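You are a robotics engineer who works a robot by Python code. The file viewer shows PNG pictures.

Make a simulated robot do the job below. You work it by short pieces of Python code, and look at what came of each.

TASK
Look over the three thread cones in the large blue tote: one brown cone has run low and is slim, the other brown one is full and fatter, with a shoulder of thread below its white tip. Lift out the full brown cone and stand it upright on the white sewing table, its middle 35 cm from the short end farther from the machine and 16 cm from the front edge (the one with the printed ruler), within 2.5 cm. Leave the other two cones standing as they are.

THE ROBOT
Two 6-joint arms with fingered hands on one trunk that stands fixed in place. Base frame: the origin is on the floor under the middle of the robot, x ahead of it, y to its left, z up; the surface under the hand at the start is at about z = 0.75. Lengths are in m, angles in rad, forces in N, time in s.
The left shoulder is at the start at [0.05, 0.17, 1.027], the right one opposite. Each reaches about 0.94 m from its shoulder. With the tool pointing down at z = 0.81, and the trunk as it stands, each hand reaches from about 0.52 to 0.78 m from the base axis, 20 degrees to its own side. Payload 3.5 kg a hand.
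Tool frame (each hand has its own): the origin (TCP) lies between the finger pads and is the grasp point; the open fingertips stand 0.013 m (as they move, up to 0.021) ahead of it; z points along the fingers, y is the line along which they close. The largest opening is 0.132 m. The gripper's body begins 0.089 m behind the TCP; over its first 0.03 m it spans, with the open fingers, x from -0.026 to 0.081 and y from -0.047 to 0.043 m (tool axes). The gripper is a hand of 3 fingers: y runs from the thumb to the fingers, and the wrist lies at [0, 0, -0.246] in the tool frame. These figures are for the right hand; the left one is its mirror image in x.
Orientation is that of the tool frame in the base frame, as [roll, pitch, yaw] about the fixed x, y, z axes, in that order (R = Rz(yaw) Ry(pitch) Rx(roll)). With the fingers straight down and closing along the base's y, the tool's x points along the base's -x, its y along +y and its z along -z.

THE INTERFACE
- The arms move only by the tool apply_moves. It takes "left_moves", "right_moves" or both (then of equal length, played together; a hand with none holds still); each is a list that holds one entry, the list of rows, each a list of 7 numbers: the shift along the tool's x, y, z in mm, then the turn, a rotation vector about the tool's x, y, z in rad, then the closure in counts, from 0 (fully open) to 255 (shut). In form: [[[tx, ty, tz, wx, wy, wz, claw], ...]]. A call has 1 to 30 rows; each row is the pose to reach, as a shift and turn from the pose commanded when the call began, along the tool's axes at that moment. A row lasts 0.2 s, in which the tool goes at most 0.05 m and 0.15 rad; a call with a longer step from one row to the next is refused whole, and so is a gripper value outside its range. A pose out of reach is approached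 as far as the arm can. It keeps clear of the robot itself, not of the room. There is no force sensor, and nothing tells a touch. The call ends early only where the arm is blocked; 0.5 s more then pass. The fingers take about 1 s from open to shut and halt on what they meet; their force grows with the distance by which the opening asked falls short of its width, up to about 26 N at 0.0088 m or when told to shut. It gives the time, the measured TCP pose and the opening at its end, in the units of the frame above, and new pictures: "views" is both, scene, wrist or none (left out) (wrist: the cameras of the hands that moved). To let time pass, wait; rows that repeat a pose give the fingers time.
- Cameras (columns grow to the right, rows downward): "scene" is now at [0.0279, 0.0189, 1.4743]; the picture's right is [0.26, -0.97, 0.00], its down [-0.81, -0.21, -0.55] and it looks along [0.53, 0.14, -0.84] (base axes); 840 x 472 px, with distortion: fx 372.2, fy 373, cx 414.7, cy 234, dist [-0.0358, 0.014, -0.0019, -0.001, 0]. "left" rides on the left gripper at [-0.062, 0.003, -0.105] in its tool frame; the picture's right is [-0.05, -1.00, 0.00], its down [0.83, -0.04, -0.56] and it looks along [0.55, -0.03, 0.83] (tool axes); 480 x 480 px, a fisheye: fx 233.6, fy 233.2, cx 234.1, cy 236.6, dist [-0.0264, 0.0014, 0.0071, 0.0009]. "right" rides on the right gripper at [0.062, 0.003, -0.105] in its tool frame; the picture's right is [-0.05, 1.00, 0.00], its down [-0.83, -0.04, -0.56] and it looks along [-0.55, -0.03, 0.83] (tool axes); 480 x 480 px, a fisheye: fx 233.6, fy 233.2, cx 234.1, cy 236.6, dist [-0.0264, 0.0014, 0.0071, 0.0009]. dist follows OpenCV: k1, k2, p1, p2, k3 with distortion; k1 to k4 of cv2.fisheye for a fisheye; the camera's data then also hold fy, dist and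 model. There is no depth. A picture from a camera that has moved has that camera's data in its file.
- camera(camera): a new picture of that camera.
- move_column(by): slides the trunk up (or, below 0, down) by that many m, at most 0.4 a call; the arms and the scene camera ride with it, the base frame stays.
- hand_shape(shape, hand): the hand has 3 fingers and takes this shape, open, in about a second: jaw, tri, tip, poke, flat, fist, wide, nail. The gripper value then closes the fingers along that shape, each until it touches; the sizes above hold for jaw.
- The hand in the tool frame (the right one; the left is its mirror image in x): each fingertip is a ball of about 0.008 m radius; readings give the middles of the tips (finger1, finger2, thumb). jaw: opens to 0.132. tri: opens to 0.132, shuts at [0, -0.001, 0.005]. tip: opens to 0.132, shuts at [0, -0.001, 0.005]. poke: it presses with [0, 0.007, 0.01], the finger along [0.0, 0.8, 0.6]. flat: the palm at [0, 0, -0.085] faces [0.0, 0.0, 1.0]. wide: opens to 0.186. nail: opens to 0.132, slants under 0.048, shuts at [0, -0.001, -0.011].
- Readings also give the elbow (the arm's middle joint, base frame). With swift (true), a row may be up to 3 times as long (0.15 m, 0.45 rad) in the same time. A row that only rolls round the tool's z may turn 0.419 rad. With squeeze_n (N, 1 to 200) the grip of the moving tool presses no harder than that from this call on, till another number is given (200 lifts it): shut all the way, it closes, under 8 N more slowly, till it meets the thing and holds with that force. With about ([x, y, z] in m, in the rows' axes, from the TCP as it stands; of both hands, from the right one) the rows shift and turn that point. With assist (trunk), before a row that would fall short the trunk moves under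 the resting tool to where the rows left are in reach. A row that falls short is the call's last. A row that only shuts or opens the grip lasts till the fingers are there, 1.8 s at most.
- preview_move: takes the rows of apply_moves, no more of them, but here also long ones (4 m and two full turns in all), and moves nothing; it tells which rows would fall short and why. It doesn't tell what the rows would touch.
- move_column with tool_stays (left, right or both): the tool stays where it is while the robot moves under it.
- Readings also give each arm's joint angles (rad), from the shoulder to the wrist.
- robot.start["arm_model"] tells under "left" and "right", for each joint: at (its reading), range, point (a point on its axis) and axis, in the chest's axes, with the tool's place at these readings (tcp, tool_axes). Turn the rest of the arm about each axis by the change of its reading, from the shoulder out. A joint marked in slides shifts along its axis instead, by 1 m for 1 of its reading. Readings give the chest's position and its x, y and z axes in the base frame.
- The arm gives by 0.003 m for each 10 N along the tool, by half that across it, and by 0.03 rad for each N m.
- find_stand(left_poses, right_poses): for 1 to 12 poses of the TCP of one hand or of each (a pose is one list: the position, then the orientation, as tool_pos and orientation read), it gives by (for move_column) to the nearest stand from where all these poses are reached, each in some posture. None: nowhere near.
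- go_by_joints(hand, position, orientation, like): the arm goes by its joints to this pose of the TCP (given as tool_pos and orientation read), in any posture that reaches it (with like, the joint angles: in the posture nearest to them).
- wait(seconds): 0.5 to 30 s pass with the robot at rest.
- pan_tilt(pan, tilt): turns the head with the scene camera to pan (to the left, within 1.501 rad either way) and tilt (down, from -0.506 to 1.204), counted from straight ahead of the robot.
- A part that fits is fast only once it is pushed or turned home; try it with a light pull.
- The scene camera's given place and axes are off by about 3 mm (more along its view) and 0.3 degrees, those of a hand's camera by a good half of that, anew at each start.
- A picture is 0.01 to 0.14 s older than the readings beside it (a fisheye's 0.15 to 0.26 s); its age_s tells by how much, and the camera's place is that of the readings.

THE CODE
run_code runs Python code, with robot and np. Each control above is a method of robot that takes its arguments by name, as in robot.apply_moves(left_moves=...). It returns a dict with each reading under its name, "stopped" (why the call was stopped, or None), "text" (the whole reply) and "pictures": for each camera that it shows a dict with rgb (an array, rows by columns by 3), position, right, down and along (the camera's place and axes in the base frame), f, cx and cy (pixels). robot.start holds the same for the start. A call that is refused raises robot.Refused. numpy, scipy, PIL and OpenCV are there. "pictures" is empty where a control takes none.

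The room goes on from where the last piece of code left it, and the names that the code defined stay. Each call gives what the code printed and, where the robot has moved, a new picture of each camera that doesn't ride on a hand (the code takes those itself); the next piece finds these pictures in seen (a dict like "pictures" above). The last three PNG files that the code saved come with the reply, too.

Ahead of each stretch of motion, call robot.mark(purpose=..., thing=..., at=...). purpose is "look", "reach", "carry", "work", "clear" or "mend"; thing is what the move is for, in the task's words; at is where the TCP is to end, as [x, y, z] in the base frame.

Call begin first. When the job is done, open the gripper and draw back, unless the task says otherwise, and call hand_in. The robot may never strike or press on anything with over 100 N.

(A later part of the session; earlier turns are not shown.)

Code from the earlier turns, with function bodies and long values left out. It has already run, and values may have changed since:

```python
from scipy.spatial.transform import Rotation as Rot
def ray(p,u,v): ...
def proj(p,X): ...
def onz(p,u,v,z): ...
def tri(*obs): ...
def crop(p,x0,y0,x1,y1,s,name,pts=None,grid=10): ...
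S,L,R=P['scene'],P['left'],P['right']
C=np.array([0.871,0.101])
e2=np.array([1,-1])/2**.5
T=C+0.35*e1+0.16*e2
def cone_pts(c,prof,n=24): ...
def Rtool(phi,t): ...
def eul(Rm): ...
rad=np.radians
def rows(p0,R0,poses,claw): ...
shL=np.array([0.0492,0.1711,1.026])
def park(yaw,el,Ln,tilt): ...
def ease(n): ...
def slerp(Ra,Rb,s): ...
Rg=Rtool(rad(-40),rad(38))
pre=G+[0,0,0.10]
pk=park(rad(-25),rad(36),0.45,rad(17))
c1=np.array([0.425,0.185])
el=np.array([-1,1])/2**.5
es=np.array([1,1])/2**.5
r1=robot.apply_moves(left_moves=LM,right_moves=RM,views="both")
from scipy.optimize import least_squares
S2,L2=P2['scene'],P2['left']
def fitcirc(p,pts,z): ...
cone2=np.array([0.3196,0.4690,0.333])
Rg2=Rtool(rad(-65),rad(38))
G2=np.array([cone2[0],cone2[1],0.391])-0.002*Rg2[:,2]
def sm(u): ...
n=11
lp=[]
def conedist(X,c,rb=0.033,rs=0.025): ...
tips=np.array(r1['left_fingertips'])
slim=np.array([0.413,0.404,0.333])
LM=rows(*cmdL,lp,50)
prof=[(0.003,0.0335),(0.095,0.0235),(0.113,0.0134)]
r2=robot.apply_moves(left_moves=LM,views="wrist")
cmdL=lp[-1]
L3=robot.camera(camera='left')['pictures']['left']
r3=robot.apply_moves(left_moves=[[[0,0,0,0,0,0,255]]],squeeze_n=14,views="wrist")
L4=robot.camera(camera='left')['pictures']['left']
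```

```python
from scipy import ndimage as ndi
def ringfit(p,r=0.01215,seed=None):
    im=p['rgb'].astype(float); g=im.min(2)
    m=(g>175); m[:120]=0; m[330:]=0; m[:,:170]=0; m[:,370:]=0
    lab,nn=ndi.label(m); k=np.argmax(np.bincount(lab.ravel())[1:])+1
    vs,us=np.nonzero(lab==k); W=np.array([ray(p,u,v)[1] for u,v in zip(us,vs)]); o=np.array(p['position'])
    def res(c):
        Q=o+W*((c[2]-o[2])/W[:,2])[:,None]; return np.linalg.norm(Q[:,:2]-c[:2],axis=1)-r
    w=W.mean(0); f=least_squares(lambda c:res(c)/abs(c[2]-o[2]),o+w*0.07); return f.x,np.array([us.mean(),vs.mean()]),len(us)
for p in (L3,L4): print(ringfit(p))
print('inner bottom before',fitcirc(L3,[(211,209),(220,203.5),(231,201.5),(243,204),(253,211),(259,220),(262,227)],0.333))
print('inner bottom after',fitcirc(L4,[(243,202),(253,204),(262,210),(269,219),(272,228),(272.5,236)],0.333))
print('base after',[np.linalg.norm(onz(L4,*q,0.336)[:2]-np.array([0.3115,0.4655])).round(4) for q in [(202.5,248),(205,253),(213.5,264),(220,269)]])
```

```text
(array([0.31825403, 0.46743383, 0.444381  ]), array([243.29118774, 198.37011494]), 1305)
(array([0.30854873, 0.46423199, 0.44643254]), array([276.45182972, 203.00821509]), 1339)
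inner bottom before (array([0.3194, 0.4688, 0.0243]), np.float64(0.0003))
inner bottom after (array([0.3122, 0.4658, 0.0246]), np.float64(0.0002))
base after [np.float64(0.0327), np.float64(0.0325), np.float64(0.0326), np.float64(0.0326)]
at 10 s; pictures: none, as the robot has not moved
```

```python
def pose(r,h='left'): return np.array(r[h+'_tool_pos']),Rot.from_euler('xyz',r[h+'_orientation']).as_matrix()
p3,R3=pose(r3)
top_t=R3.T@(ringfit(L4)[0]-p3); base_t=R3.T@(np.array([0.3118,0.4655,0.333])-p3); print(top_t,base_t)
E=np.array([0.385,0.485,0.79]); n=14; lp=[]
for i in range(1,n+1):
    u=i/n; b=sm(u); a=sm((u-0.35)/0.65)
    lp.append((G2+(E-G2)*np.array([a,a,b]),Rtool(rad(-65+15*a),rad(38))))
for p,Rm in lp:
    w=p-0.246*Rm[:,2]; q=shL+np.linspace(0,1,100)[:,None]*(w-shL); d=np.hypot((q[:,:2]-c1)@es-0.015,q[:,2]-0.614).min()
    print(p.round(3),'L',np.linalg.norm(w-shL).round(3),'rim',d.round(3),'wrist long',((w[:2]-c1)@el).round(3))
LM=rows(*cmdL,lp,255)
pv=robot.preview_move(left_moves=LM)['text']; print(pv)
if 'every row is in reach' in pv:
    robot.mark(purpose="carry",thing="full brown thread cone",at=[float(v) for v in E])
    r4=robot.apply_moves(left_moves=LM,views="wrist"); cmdL=lp[-1]; print(r4['text'])
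    L5=robot.camera(camera='left')['pictures']['left']
    p4,R4=pose(r4); print('top in tool',R4.T@(ringfit(L5)[0]-p4),ringfit(L5)[1])
    crop(L5,0,0,480,480,2,'a.png',grid=40)
    crop(L5,170,140,340,310,6,'b.png')
```

```text
[-0.03311952 -0.0117066  -0.04126841] [ 0.03632659 -0.00799268  0.04841194]
[0.319 0.47  0.398] L 0.649 rim 0.097 wrist long 0.419
[0.319 0.47  0.415] L 0.638 rim 0.107 wrist long 0.419
[0.319 0.47  0.44 ] L 0.622 rim 0.122 wrist long 0.419
[0.319 0.47  0.471] L 0.602 rim 0.142 wrist long 0.419
[0.319 0.47  0.508] L 0.581 rim 0.167 wrist long 0.419
[0.322 0.471 0.549] L 0.56 rim 0.196 wrist long 0.418
[0.328 0.472 0.591] L 0.541 rim 0.229 wrist long 0.416
[0.337 0.474 0.634] L 0.524 rim 0.263 wrist long 0.412
[0.347 0.476 0.674] L 0.512 rim 0.296 wrist long 0.408
[0.358 0.479 0.711] L 0.503 rim 0.326 wrist long 0.404
[0.368 0.481 0.743] L 0.498 rim 0.35 wrist long 0.399
[0.377 0.483 0.768] L 0.495 rim 0.369 wrist long 0.395
[0.383 0.485 0.784] L 0.494 rim 0.381 wrist long 0.392
[0.385 0.485 0.79 ] L 0.493 rim 0.385 wrist long 0.391
every row is in reach
left fingertips at the last pose, as now bent (base frame): [[0.408, 0.487, 0.795], [0.399, 0.504, 0.78], [0.355, 0.456, 0.788]]
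time_s: 13.6
left_tool_pos: [0.3848, 0.4831, 0.7921]
left_orientation: [-3.137, 0.663, 2.274]
left_finger_gap: 0.0462
left_shape: jaw
left_fingertips: [[-0.0114, 0.0186, 0.0048], [0.0114, 0.023, 0.0052], [-0.0002, -0.0423, 0.0034]]
left_joint angles: [1.065, 1.489, 0.0, 0.073, 0.62, -1.726, -0.339]
left_elbow: [0.2369, 0.5113, 0.9951]
right_tool_pos: [0.4524, -0.3235, 1.0546]
right_orientation: [3.14, 0.292, -3.14]
right_finger_gap: 0.1318
right_shape: jaw
right_fingertips: [[0.0119, 0.0739, 0.0052], [-0.0121, 0.0732, 0.0058], [0.0002, -0.0744, 0.0039]]
right_joint angles: [0.436, 2.201, 0.0, 0.031, 0.134, -1.932, -1.946]
right_elbow: [0.3078, -0.2918, 1.2335]
left joints allow a turn about the tool's z of: [2.618, -3.316]
trunk travel left (down, up): [-0.512, 0.198]
chest position: [-0.001, 0.0015, 1.0253]
chest axes: [[1.0, 0.0, 0.0002], [0.0, 1.0, -0.0004], [-0.0002, 0.0004, 1.0]]
head pan, tilt: [0.258, 0.991]
top in tool [-0.03083609 -0.01104356 -0.04195522] [274.97619048 208.70300752]
at 14 s; pictures: scene, a.png, b.png
```

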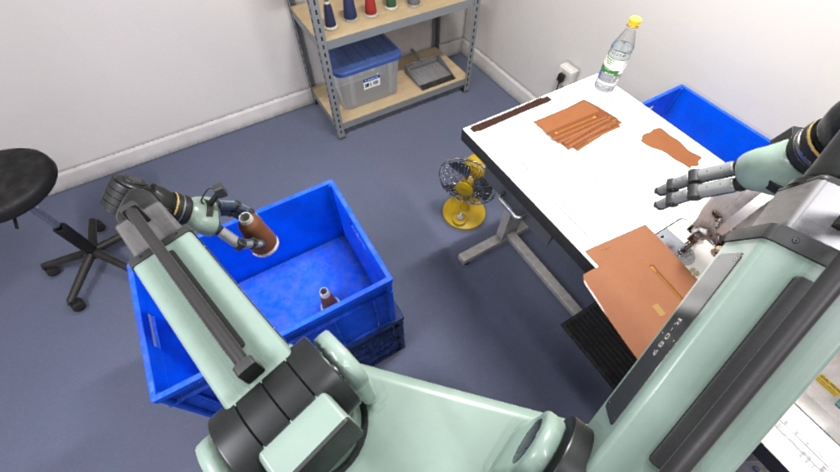

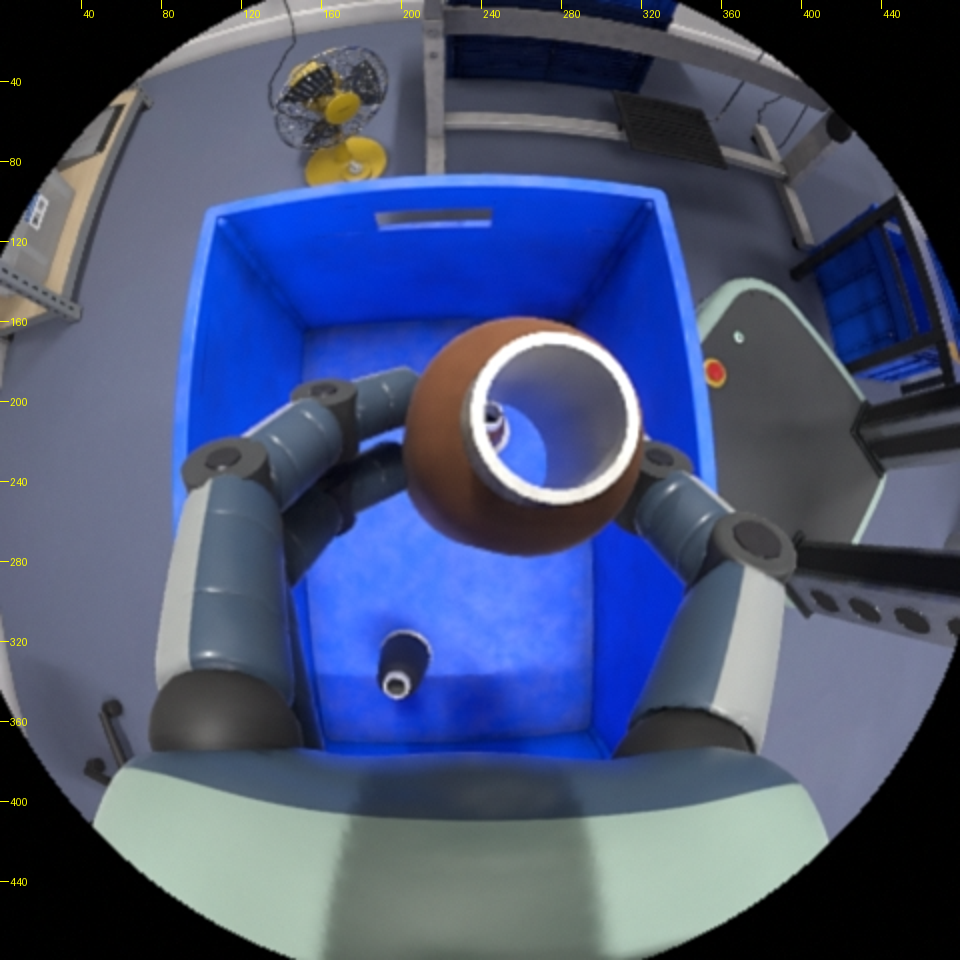

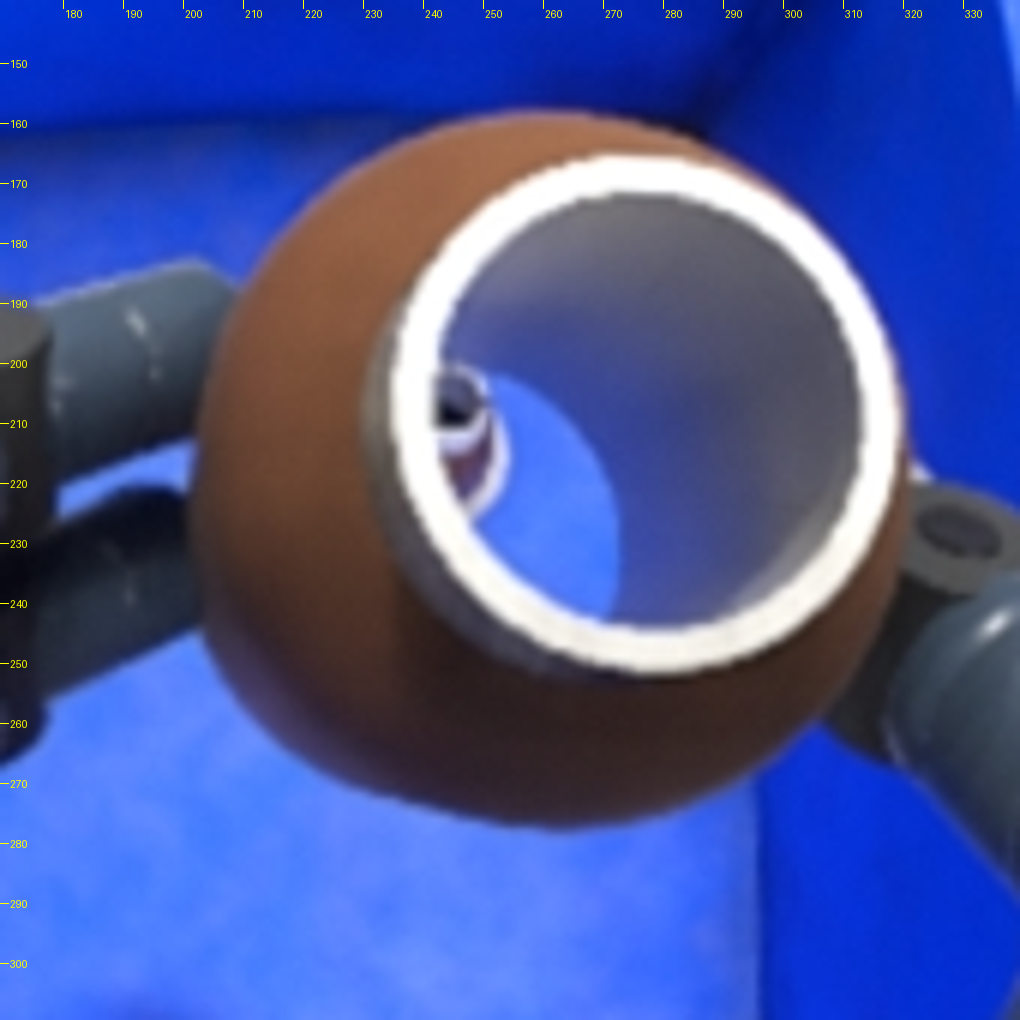

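```python
base_t=np.array([0.0355,-0.008,0.049])
Rp=Rtool(rad(-35),rad(38))
H=np.array([T[0],T[1],0.75+0.032])-Rp@base_t; print('hover',H)
B=np.array([E,[0.56,0.39,0.90],[0.735,0.02,0.95],H])
uu=np.linspace(0,1,400); bez=((1-uu)**3)[:,None]*B[0]+(3*uu*(1-uu)**2)[:,None]*B[1]+(3*uu**2*(1-uu))[:,None]*B[2]+(uu**3)[:,None]*B[3]
sl=np.r_[0,np.cumsum(np.linalg.norm(np.diff(bez,axis=0),axis=1))]; print('len',sl[-1])
n=26; v=np.minimum(1,np.minimum(sm((np.arange(n)+1)/6),sm((n-np.arange(n))/8))); s=np.cumsum(v)/v.sum(); print('step',sl[-1]/v.sum())
lp=[(np.array([np.interp(k*sl[-1],sl,bez[:,j]) for j in range(3)]),Rtool(rad(-50+15*k),rad(38))) for k in s]
pr,Rr=pose(r4,'right'); rt=pr+np.array(r4['right_fingertips'])@Rr.T
for p,Rm in lp:
    w=p-0.246*Rm[:,2]; q=np.r_[shL+np.linspace(0,1,100)[:,None]*(w-shL),w+np.linspace(0,1,30)[:,None]*(p-w)]
    b=p+Rm@base_t
    print(p.round(3),'L',np.linalg.norm(w-shL).round(3),'base z',b[2].round(3),'in table',((b[:2]-C)@e2).round(3),'to right tips',min(np.linalg.norm(q-x,axis=1).min() for x in rt).round(3))
LM=rows(*cmdL,lp,255)
pv=robot.preview_move(left_moves=LM)['text']; print(pv)
```

```text
hover [ 0.7394419  -0.25181337  0.84246851]
len 0.8692229823025255
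step 0.043461149115126274
[0.387 0.484 0.792] L 0.493 base z 0.731 in table -0.611 to right tips 0.576
[0.396 0.479 0.797] L 0.492 base z 0.736 in table -0.601 to right tips 0.576
[0.412 0.468 0.807] L 0.49 base z 0.746 in table -0.582 to right tips 0.576
[0.435 0.45  0.82 ] L 0.487 base z 0.76 in table -0.553 to right tips 0.576
[0.463 0.425 0.835] L 0.482 base z 0.775 in table -0.516 to right tips 0.576
[0.491 0.395 0.849] L 0.478 base z 0.789 in table -0.475 to right tips 0.576
[0.518 0.363 0.862] L 0.474 base z 0.801 in table -0.433 to right tips 0.575
[0.542 0.329 0.872] L 0.472 base z 0.812 in table -0.391 to right tips 0.57
[0.566 0.293 0.881] L 0.472 base z 0.82 in table -0.35 to right tips 0.559
[0.588 0.256 0.888] L 0.474 base z 0.828 in table -0.308 to right tips 0.544
[0.608 0.219 0.894] L 0.479 base z 0.833 in table -0.266 to right tips 0.515
[0.628 0.18  0.898] L 0.485 base z 0.838 in table -0.225 to right tips 0.485
[0.646 0.14  0.901] L 0.494 base z 0.84 in table -0.185 to right tips 0.454
[0.662 0.1   0.902] L 0.505 base z 0.842 in table -0.144 to right tips 0.424
[0.677 0.06  0.902] L 0.518 base z 0.841 in table -0.105 to right tips 0.393
[0.691 0.018 0.9  ] L 0.533 base z 0.84 in table -0.066 to right tips 0.363
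[ 0.703 -0.023  0.896] L 0.55 base z 0.836 in table -0.028 to right tips 0.333
[ 0.714 -0.065  0.891] L 0.568 base z 0.831 in table 0.01 to right tips 0.302
[ 0.723 -0.107  0.884] L 0.587 base z 0.824 in table 0.046 to right tips 0.268
[ 0.73  -0.147  0.875] L 0.606 base z 0.815 in table 0.079 to right tips 0.234
[ 0.735 -0.182  0.866] L 0.623 base z 0.806 in table 0.107 to right tips 0.205
[ 0.738 -0.21   0.857] L 0.637 base z 0.797 in table 0.129 to right tips 0.183
[ 0.739 -0.231  0.85 ] L 0.648 base z 0.79 in table 0.145 to right tips 0.167
[ 0.739 -0.244  0.846] L 0.654 base z 0.785 in table 0.154 to right tips 0.157
[ 0.739 -0.25   0.843] L 0.658 base z 0.783 in table 0.159 to right tips 0.152
[ 0.739 -0.252  0.842] L 0.658 base z 0.782 in table 0.16 to right tips 0.151
every row is in reach
left fingertips at the last pose, as now bent (base frame): [[0.761, -0.244, 0.846], [0.748, -0.23, 0.832], [0.718, -0.288, 0.84]]
at 14 s; pictures: scene
```

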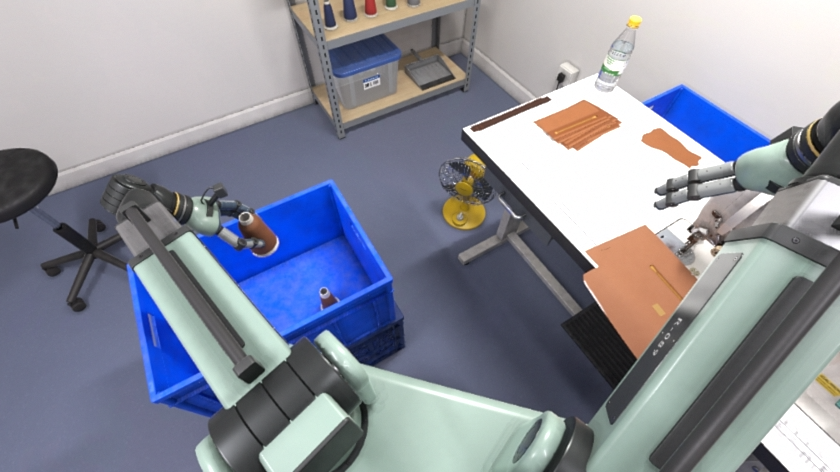

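```python
robot.mark(purpose="carry",thing="full brown thread cone",at=[float(v) for v in H])
r5=robot.apply_moves(left_moves=LM,views="wrist"); cmdL=lp[-1]; print(r5['text'])
P6={c:robot.camera(camera=c)['pictures'][c] for c in ['scene','left','right']}
p5,R5=pose(r5); b5=p5+R5@base_t; print('base',b5)
crop(P6['left'],0,0,480,480,2,'a.png',grid=40)
crop(P6['right'],225,170,315,270,10,'b.png',proj(P6['right'],cone_pts(b5,prof)))
crop(P6['scene'],570,130,670,230,10,'c.png',proj(P6['scene'],cone_pts(b5,prof)))
```

```text
time_s: 19.9
left_tool_pos: [0.7389, -0.2518, 0.8438]
left_orientation: [-3.136, 0.662, 2.537]
left_finger_gap: 0.047
left_shape: jaw
left_fingertips: [[-0.0119, 0.0171, 0.0045], [0.0114, 0.0221, 0.0034], [-0.0002, -0.0423, 0.0034]]
left_joint angles: [-0.534, 1.588, 0.0, 0.237, 0.061, -0.929, 1.478]
left_elbow: [0.5312, -0.1119, 1.0366]
right_tool_pos: [0.4527, -0.3241, 1.0542]
right_orientation: [3.138, 0.292, -3.14]
right_finger_gap: 0.1318
right_shape: jaw
right_fingertips: [[0.0119, 0.0739, 0.0052], [-0.0121, 0.0732, 0.0058], [0.0002, -0.0744, 0.0039]]
right_joint angles: [0.436, 2.201, 0.0, 0.031, 0.134, -1.934, -1.944]
right_elbow: [0.3078, -0.2918, 1.2335]
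left joints allow a turn about the tool's z of: [4.363, -1.396]
trunk travel left (down, up): [-0.512, 0.198]
chest position: [-0.0006, -0.0013, 1.0264]
chest axes: [[1.0, 0.0, -0.0001], [0.0, 1.0, 0.0006], [0.0001, -0.0006, 1.0]]
head pan, tilt: [0.258, 0.991]
base [ 0.7359172  -0.25979579  0.78336474]
at 20 s; pictures: scene, a.png, b.png, c.png
```

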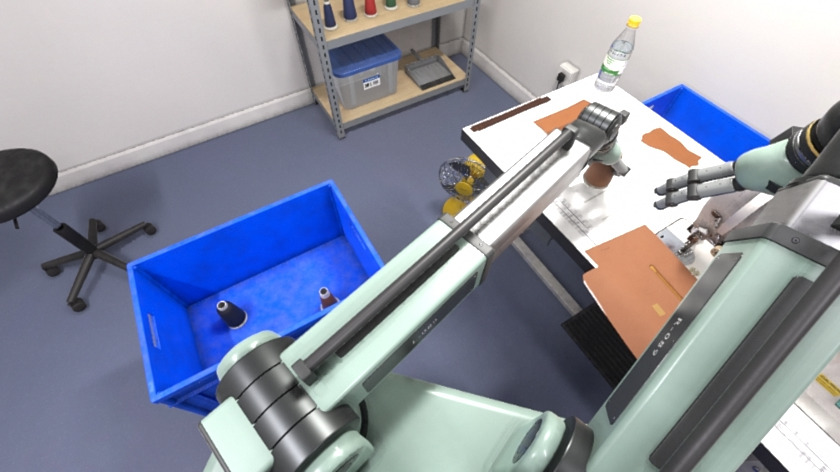

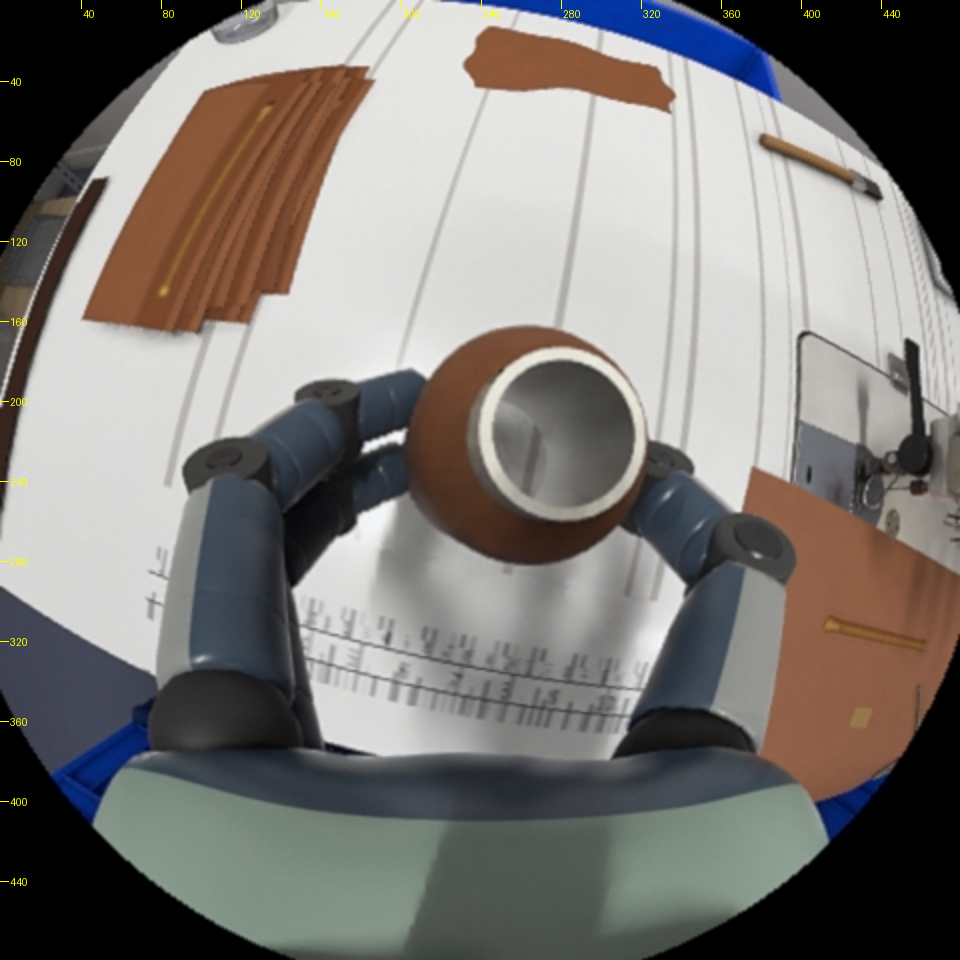

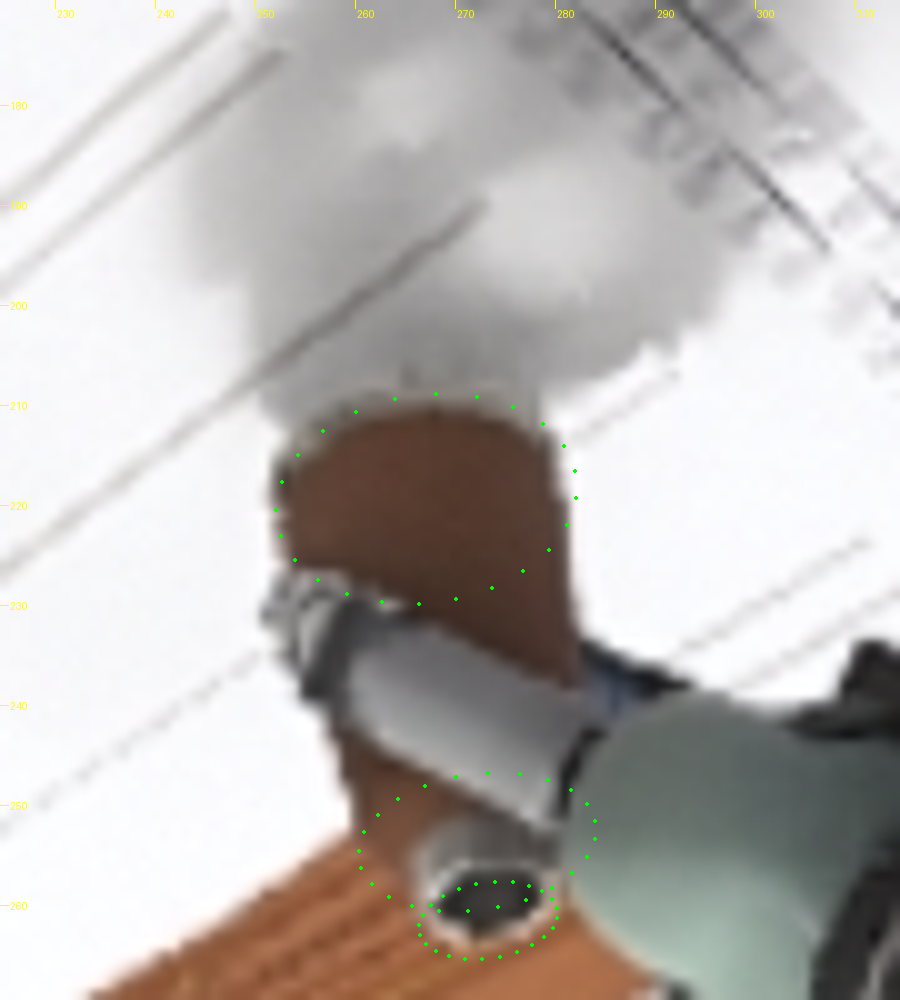

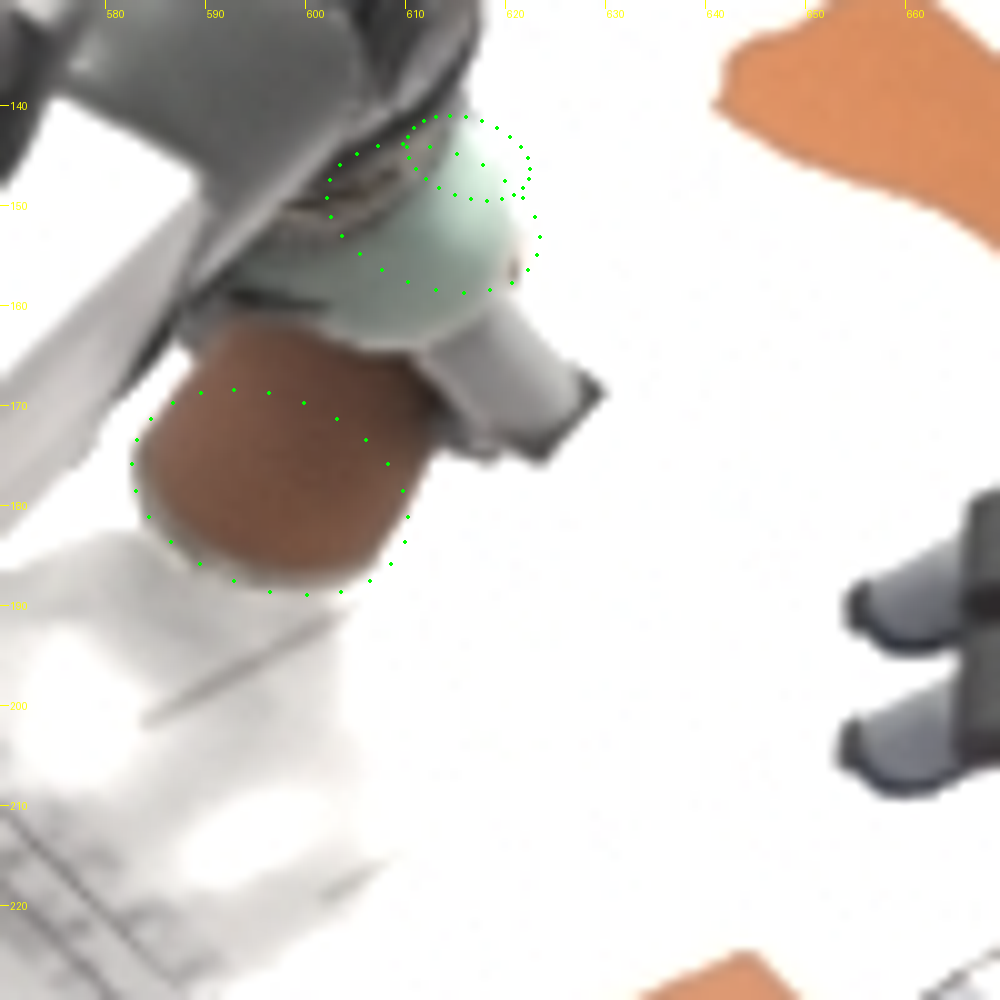

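```python
L6,R6,S6=P6['left'],P6['right'],P6['scene']
ring=[(280,172.5),(300,177),(316,194),(323,216),(318,238),(303,254),(282,260),(260,254),(244,238),(238,214),(244,194),(260,178)]
g=L6['rgb'].astype(float)
# outer edge of the white ring along rays from its middle
pts=[]
for a in np.radians(np.arange(60,330,6)):
    rr=np.arange(30,50,0.1); u=280.5+rr*np.cos(a); v=216+rr*np.sin(a)
    val=ndi.map_coordinates(g.min(2),[v,u],order=1); d=np.gradient(ndi.gaussian_filter1d(val,5)); k=np.argmin(d); pts.append((u[k],v[k]))
for z in (0.892,0.894,0.896,0.898): print(z,fitcirc(L6,pts,z))
print('top R/L',tri((R6,273.2,259.6),(L6,280.5,216)))
crop(L6,195,150,335,290,7,'a.png',pts)
print('cloth corner',tri((L6,41,158.5),(R,232.5,267.3)),tri((L6,375.5,232.5),(R,73.5,149)),tri((L6,375.5,232.5),(S6,644,224.5)))
print('line end',tri((R6,272.5,189.8),(S6,583.5,202),(R,138.5,150.3)))
```

```text
0.892 (array([ 0.7291, -0.2597,  0.0138]), np.float64(0.0003))
0.894 (array([ 0.7291, -0.2591,  0.0134]), np.float64(0.0003))
0.896 (array([ 0.7291, -0.2585,  0.013 ]), np.float64(0.0003))
0.898 (array([ 0.7291, -0.2579,  0.0126]), np.float64(0.0003))
top R/L (array([ 0.72974312, -0.25925998,  0.89512635]), [0.0013062425259235632, 0.0013062425259235382])
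cloth corner (array([ 0.95793596, -0.09478302,  0.74654684]), [0.0019462388078574666, 0.0019462388078573584]) (array([ 0.65393263, -0.39697141,  0.73587124]), [0.0016385804210063176, 0.0016385804210066457]) (array([ 0.65751035, -0.38878443,  0.74462442]), [0.00015370586205340204, 0.00015370586205331628])
line end (array([ 0.68452228, -0.24468315,  0.74743388]), [0.002152357720849481, 0.0029492250589657066, 0.0010437196737183969])
at 20 s; pictures: a.png
```

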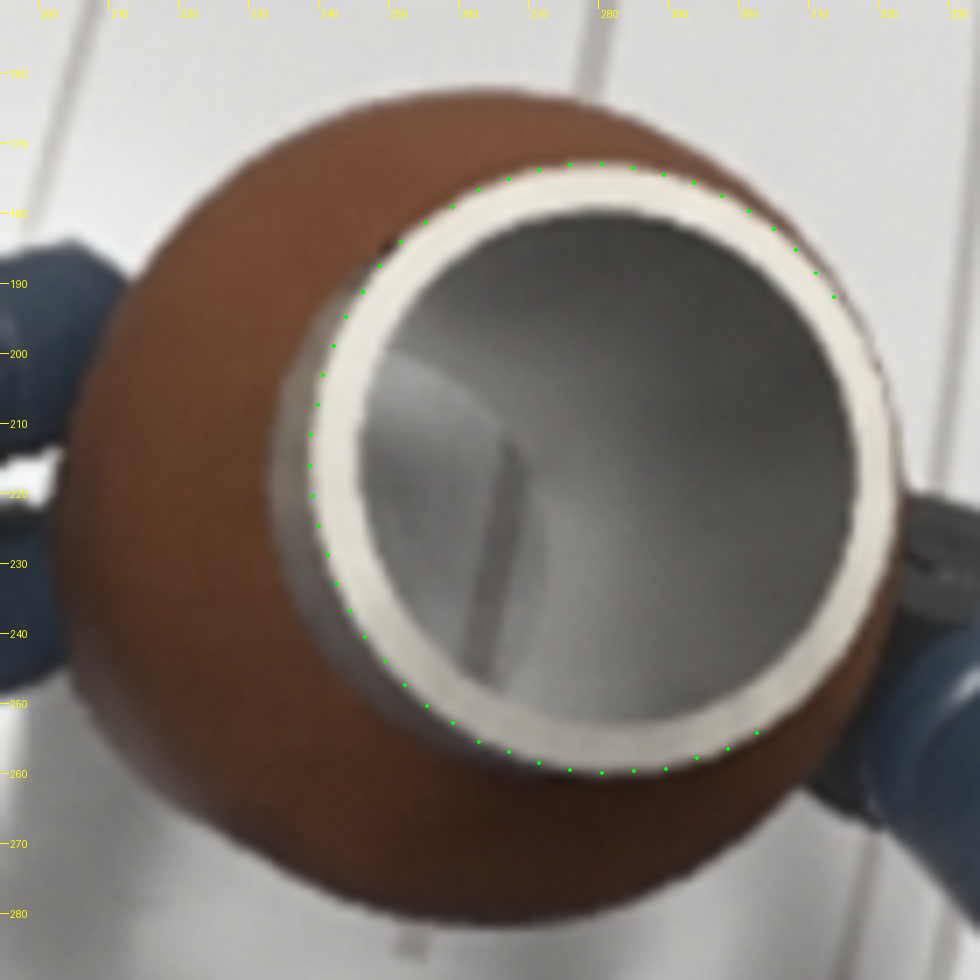

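```python
fb=fitcirc(L6,[(249.5,199),(258,202.5),(265,209.5),(270,218),(272.5,228),(271.5,238),(267,248)],0.783); print(fb)
top=np.array([0.7291,-0.2588,0.895]); bs=np.array([fb[0][0],fb[0][1],0.783])
ax=(top-bs)/np.linalg.norm(top-bs); print('lean deg',np.degrees(np.arccos(ax[2])),ax)
rv=np.cross(ax,[0,0,1]); Rc=Rot.from_rotvec(rv).as_matrix()
bt=R5.T@(bs-p5); print(bt)
Rfin=Rc@cmdL[1]; off=p5-cmdL[0]; print('offset',off)
Pfin=np.array([T[0],T[1],0.7485])-(Rc@R5)@bt-off; print(Pfin, 'L',np.linalg.norm(Pfin-0.246*Rfin[:,2]-shL))
n=8; lp=[]
for i in range(1,n+1):
    u=i/n; a=sm(u/0.6); b=1-(1-sm(u))**1.3
    lp.append((cmdL[0]+(Pfin-cmdL[0])*np.array([a,a,b]),slerp(cmdL[1],Rfin,a)))
print([round(p[2],4) for p,_ in lp])
LM=rows(*cmdL,lp,255); print(robot.preview_move(left_moves=LM)['text'])
```

```text
(array([ 0.7385, -0.2579,  0.0255]), np.float64(0.0003))
lean deg 4.819345667848953 [-0.08363185 -0.0080073   0.99646455]
[ 0.0348981  -0.00496697  0.04991454]
offset [-5.41897617e-04  1.33714101e-05  1.33149070e-03]
[ 0.74266701 -0.25305189  0.80767186] L 0.6755204708097048
[np.float64(0.8405), np.float64(0.8356), np.float64(0.8289), np.float64(0.8218), np.float64(0.8155), np.float64(0.8108), np.float64(0.8083), np.float64(0.8077)]
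every row is in reach
left fingertips at the last pose, as now bent (base frame): [[0.764, -0.245, 0.811], [0.749, -0.231, 0.797], [0.721, -0.289, 0.807]]
at 20 s; pictures: scene
```

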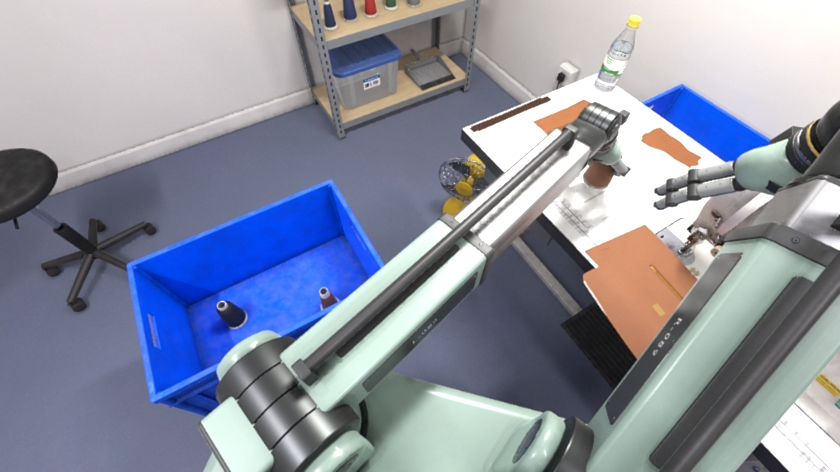

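```python
robot.mark(purpose="carry",thing="full brown thread cone",at=[float(v) for v in Pfin])
r6=robot.apply_moves(left_moves=LM,views="wrist"); cmdL=lp[-1]; print(r6['text'])
P7={c:robot.camera(camera=c)['pictures'][c] for c in ['scene','left','right']}
p6,R6m=pose(r6); b6=p6+R6m@bt; print('base',b6)
tg=np.array([T[0],T[1],0.75])
crop(P7['left'],195,150,335,290,7,'a.png',proj(P7['left'],cone_pts(tg,[(0,0.0246),(0.112,0.0132)])))
crop(P7['right'],225,170,315,270,10,'b.png',proj(P7['right'],cone_pts(tg,prof)))
crop(P7['scene'],560,140,660,240,10,'c.png',proj(P7['scene'],cone_pts(tg,prof)))
```

```text
time_s: 21.8
left_tool_pos: [0.7429, -0.2531, 0.8081]
left_orientation: [-3.08, 0.596, 2.569]
left_finger_gap: 0.047
left_shape: jaw
left_fingertips: [[-0.0119, 0.0171, 0.0045], [0.0114, 0.0221, 0.0034], [-0.0002, -0.0423, 0.0034]]
left_joint angles: [-0.52, 1.55, 0.0, 0.255, 0.11, -0.96, 1.466]
left_elbow: [0.5467, -0.1159, 1.0163]
right_tool_pos: [0.4527, -0.3241, 1.0542]
right_orientation: [3.138, 0.292, -3.14]
right_finger_gap: 0.1318
right_shape: jaw
right_fingertips: [[0.0119, 0.0739, 0.0052], [-0.0121, 0.0732, 0.0058], [0.0002, -0.0744, 0.0039]]
right_joint angles: [0.436, 2.201, 0.0, 0.031, 0.134, -1.934, -1.944]
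right_elbow: [0.3078, -0.2918, 1.2335]
left joints allow a turn about the tool's z of: [4.363, -1.396]
trunk travel left (down, up): [-0.512, 0.198]
chest position: [-0.0005, -0.0013, 1.0264]
chest axes: [[1.0, 0.0, -0.0002], [0.0, 1.0, 0.0006], [0.0002, -0.0006, 1.0]]
head pan, tilt: [0.258, 0.991]
base [ 0.73763552 -0.25926017  0.74753311]
at 22 s; pictures: scene, a.png, b.png, c.png
```

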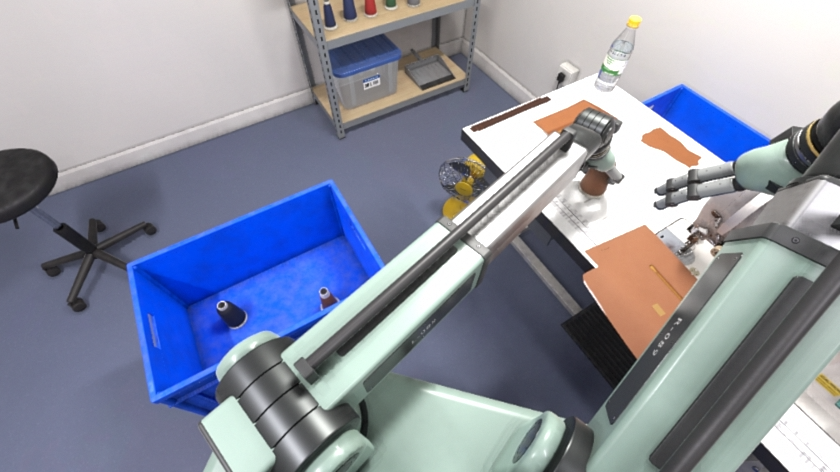

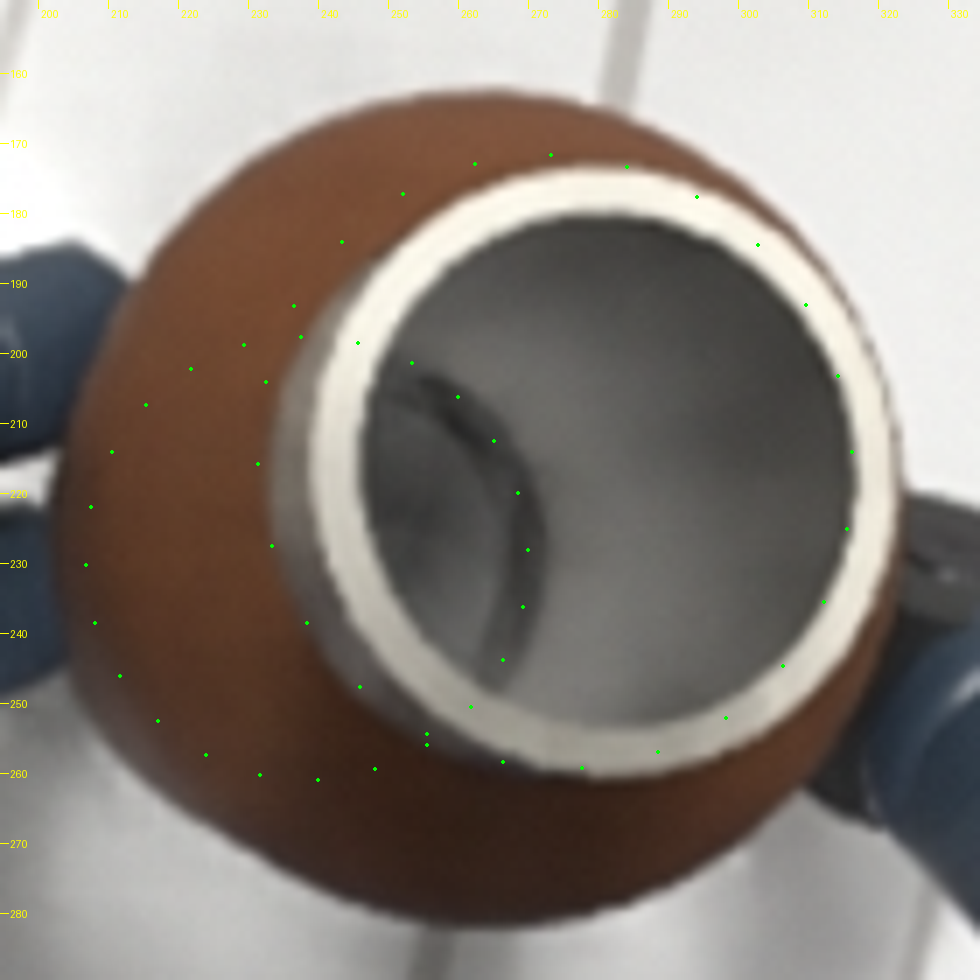

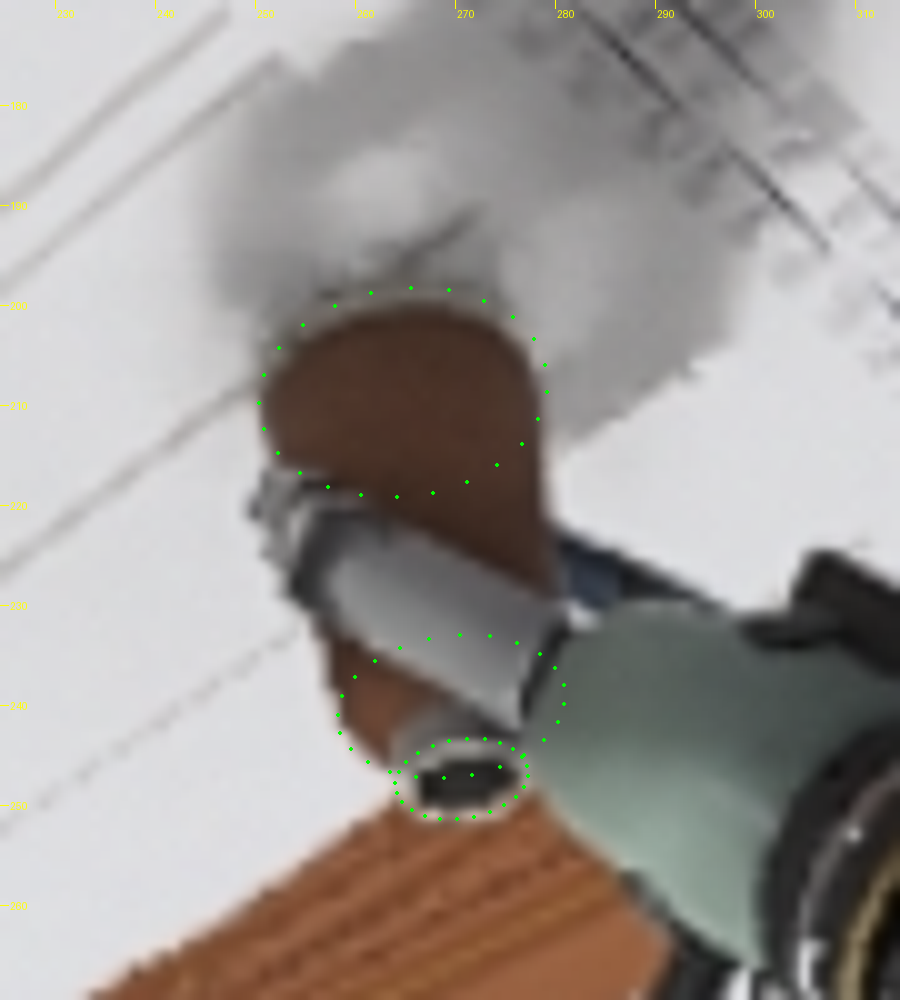

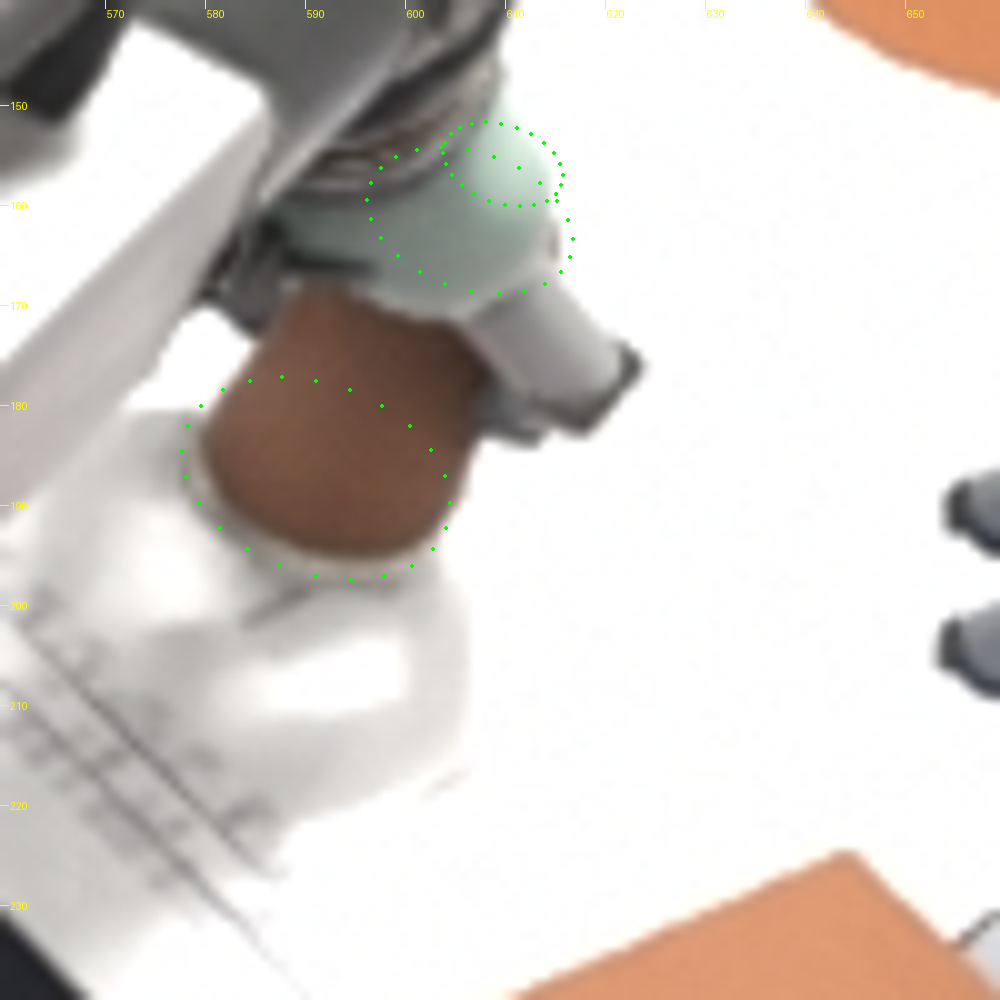

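```python
p0,R0=cmdL
Eo=np.array([0.68,-0.14,0.96])
B=np.array([p0,p0-0.07*R0[:,2],p0-0.13*R0[:,2]+[0,0.01,0.02],Eo])
n=10; lp=[(p0,R0)]
for k in ease(n):
    lp.append((((1-k)**3)*B[0]+3*k*(1-k)**2*B[1]+3*k*k*(1-k)*B[2]+k**3*B[3],R0))
tp0=np.array([[-0.012,0.074,0.005],[0.012,0.074,0.005],[0,-0.075,0.004]])
print([round(min(conedist(x,tg) for x in p+tp0@Rm.T)-0.008,3) for p,Rm in lp])
LM=rows(*cmdL,lp,0); LM[0][0]=[0,0,0,0,0,0,0]
pv=robot.preview_move(left_moves=LM)['text']; print(pv)
if 'every row is in reach' in pv:
    robot.mark(purpose="clear",thing="full brown thread cone",at=[float(v) for v in Eo])
    r7=robot.apply_moves(left_moves=LM,views="wrist"); cmdL=lp[-1]; print(r7['text'])
    P8={c:robot.camera(camera=c)['pictures'][c] for c in ['scene','left','right']}
    crop(P8['left'],0,0,480,480,2,'a.png',proj(P8['left'],cone_pts(tg,prof)),grid=40)
    crop(P8['right'],225,170,315,270,10,'b.png',proj(P8['right'],cone_pts(tg,prof)))
    crop(P8['scene'],560,140,660,240,10,'c.png',proj(P8['scene'],cone_pts(tg,prof)))
```

```text
[np.float64(0.03), np.float64(0.03), np.float64(0.031), np.float64(0.034), np.float64(0.046), np.float64(0.064), np.float64(0.083), np.float64(0.103), np.float64(0.118), np.float64(0.128), np.float64(0.132)]
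every row is in reach
left fingertips at the last pose, as now bent (base frame): [[0.701, -0.133, 0.963], [0.686, -0.119, 0.949], [0.658, -0.176, 0.96]]
time_s: 25.5
left_tool_pos: [0.6806, -0.1395, 0.9612]
left_orientation: [-3.08, 0.596, 2.571]
left_finger_gap: 0.1313
left_shape: jaw
left_fingertips: [[-0.0122, 0.0743, 0.0055], [0.0121, 0.0736, 0.0048], [0.0006, -0.0746, 0.0035]]
left_joint angles: [-0.401, 1.81, 0.0, 0.164, 0.166, -1.234, 1.374]
left_elbow: [0.484, -0.0118, 1.1386]
right_tool_pos: [0.4526, -0.3239, 1.0543]
right_orientation: [3.138, 0.292, -3.14]
right_finger_gap: 0.1318
right_shape: jaw
right_fingertips: [[0.0119, 0.0739, 0.0052], [-0.0121, 0.0732, 0.0058], [0.0002, -0.0744, 0.0039]]
right_joint angles: [0.436, 2.201, 0.0, 0.031, 0.134, -1.934, -1.944]
right_elbow: [0.3078, -0.2918, 1.2335]
left joints allow a turn about the tool's z of: [4.363, -1.571]
trunk travel left (down, up): [-0.512, 0.198]
chest position: [-0.0007, -0.0012, 1.0264]
chest axes: [[1.0, 0.0, 0.0], [0.0, 1.0, 0.0004], [0.0, -0.0004, 1.0]]
head pan, tilt: [0.258, 0.991]
at 26 s; pictures: scene, a.png, b.png, c.png
```

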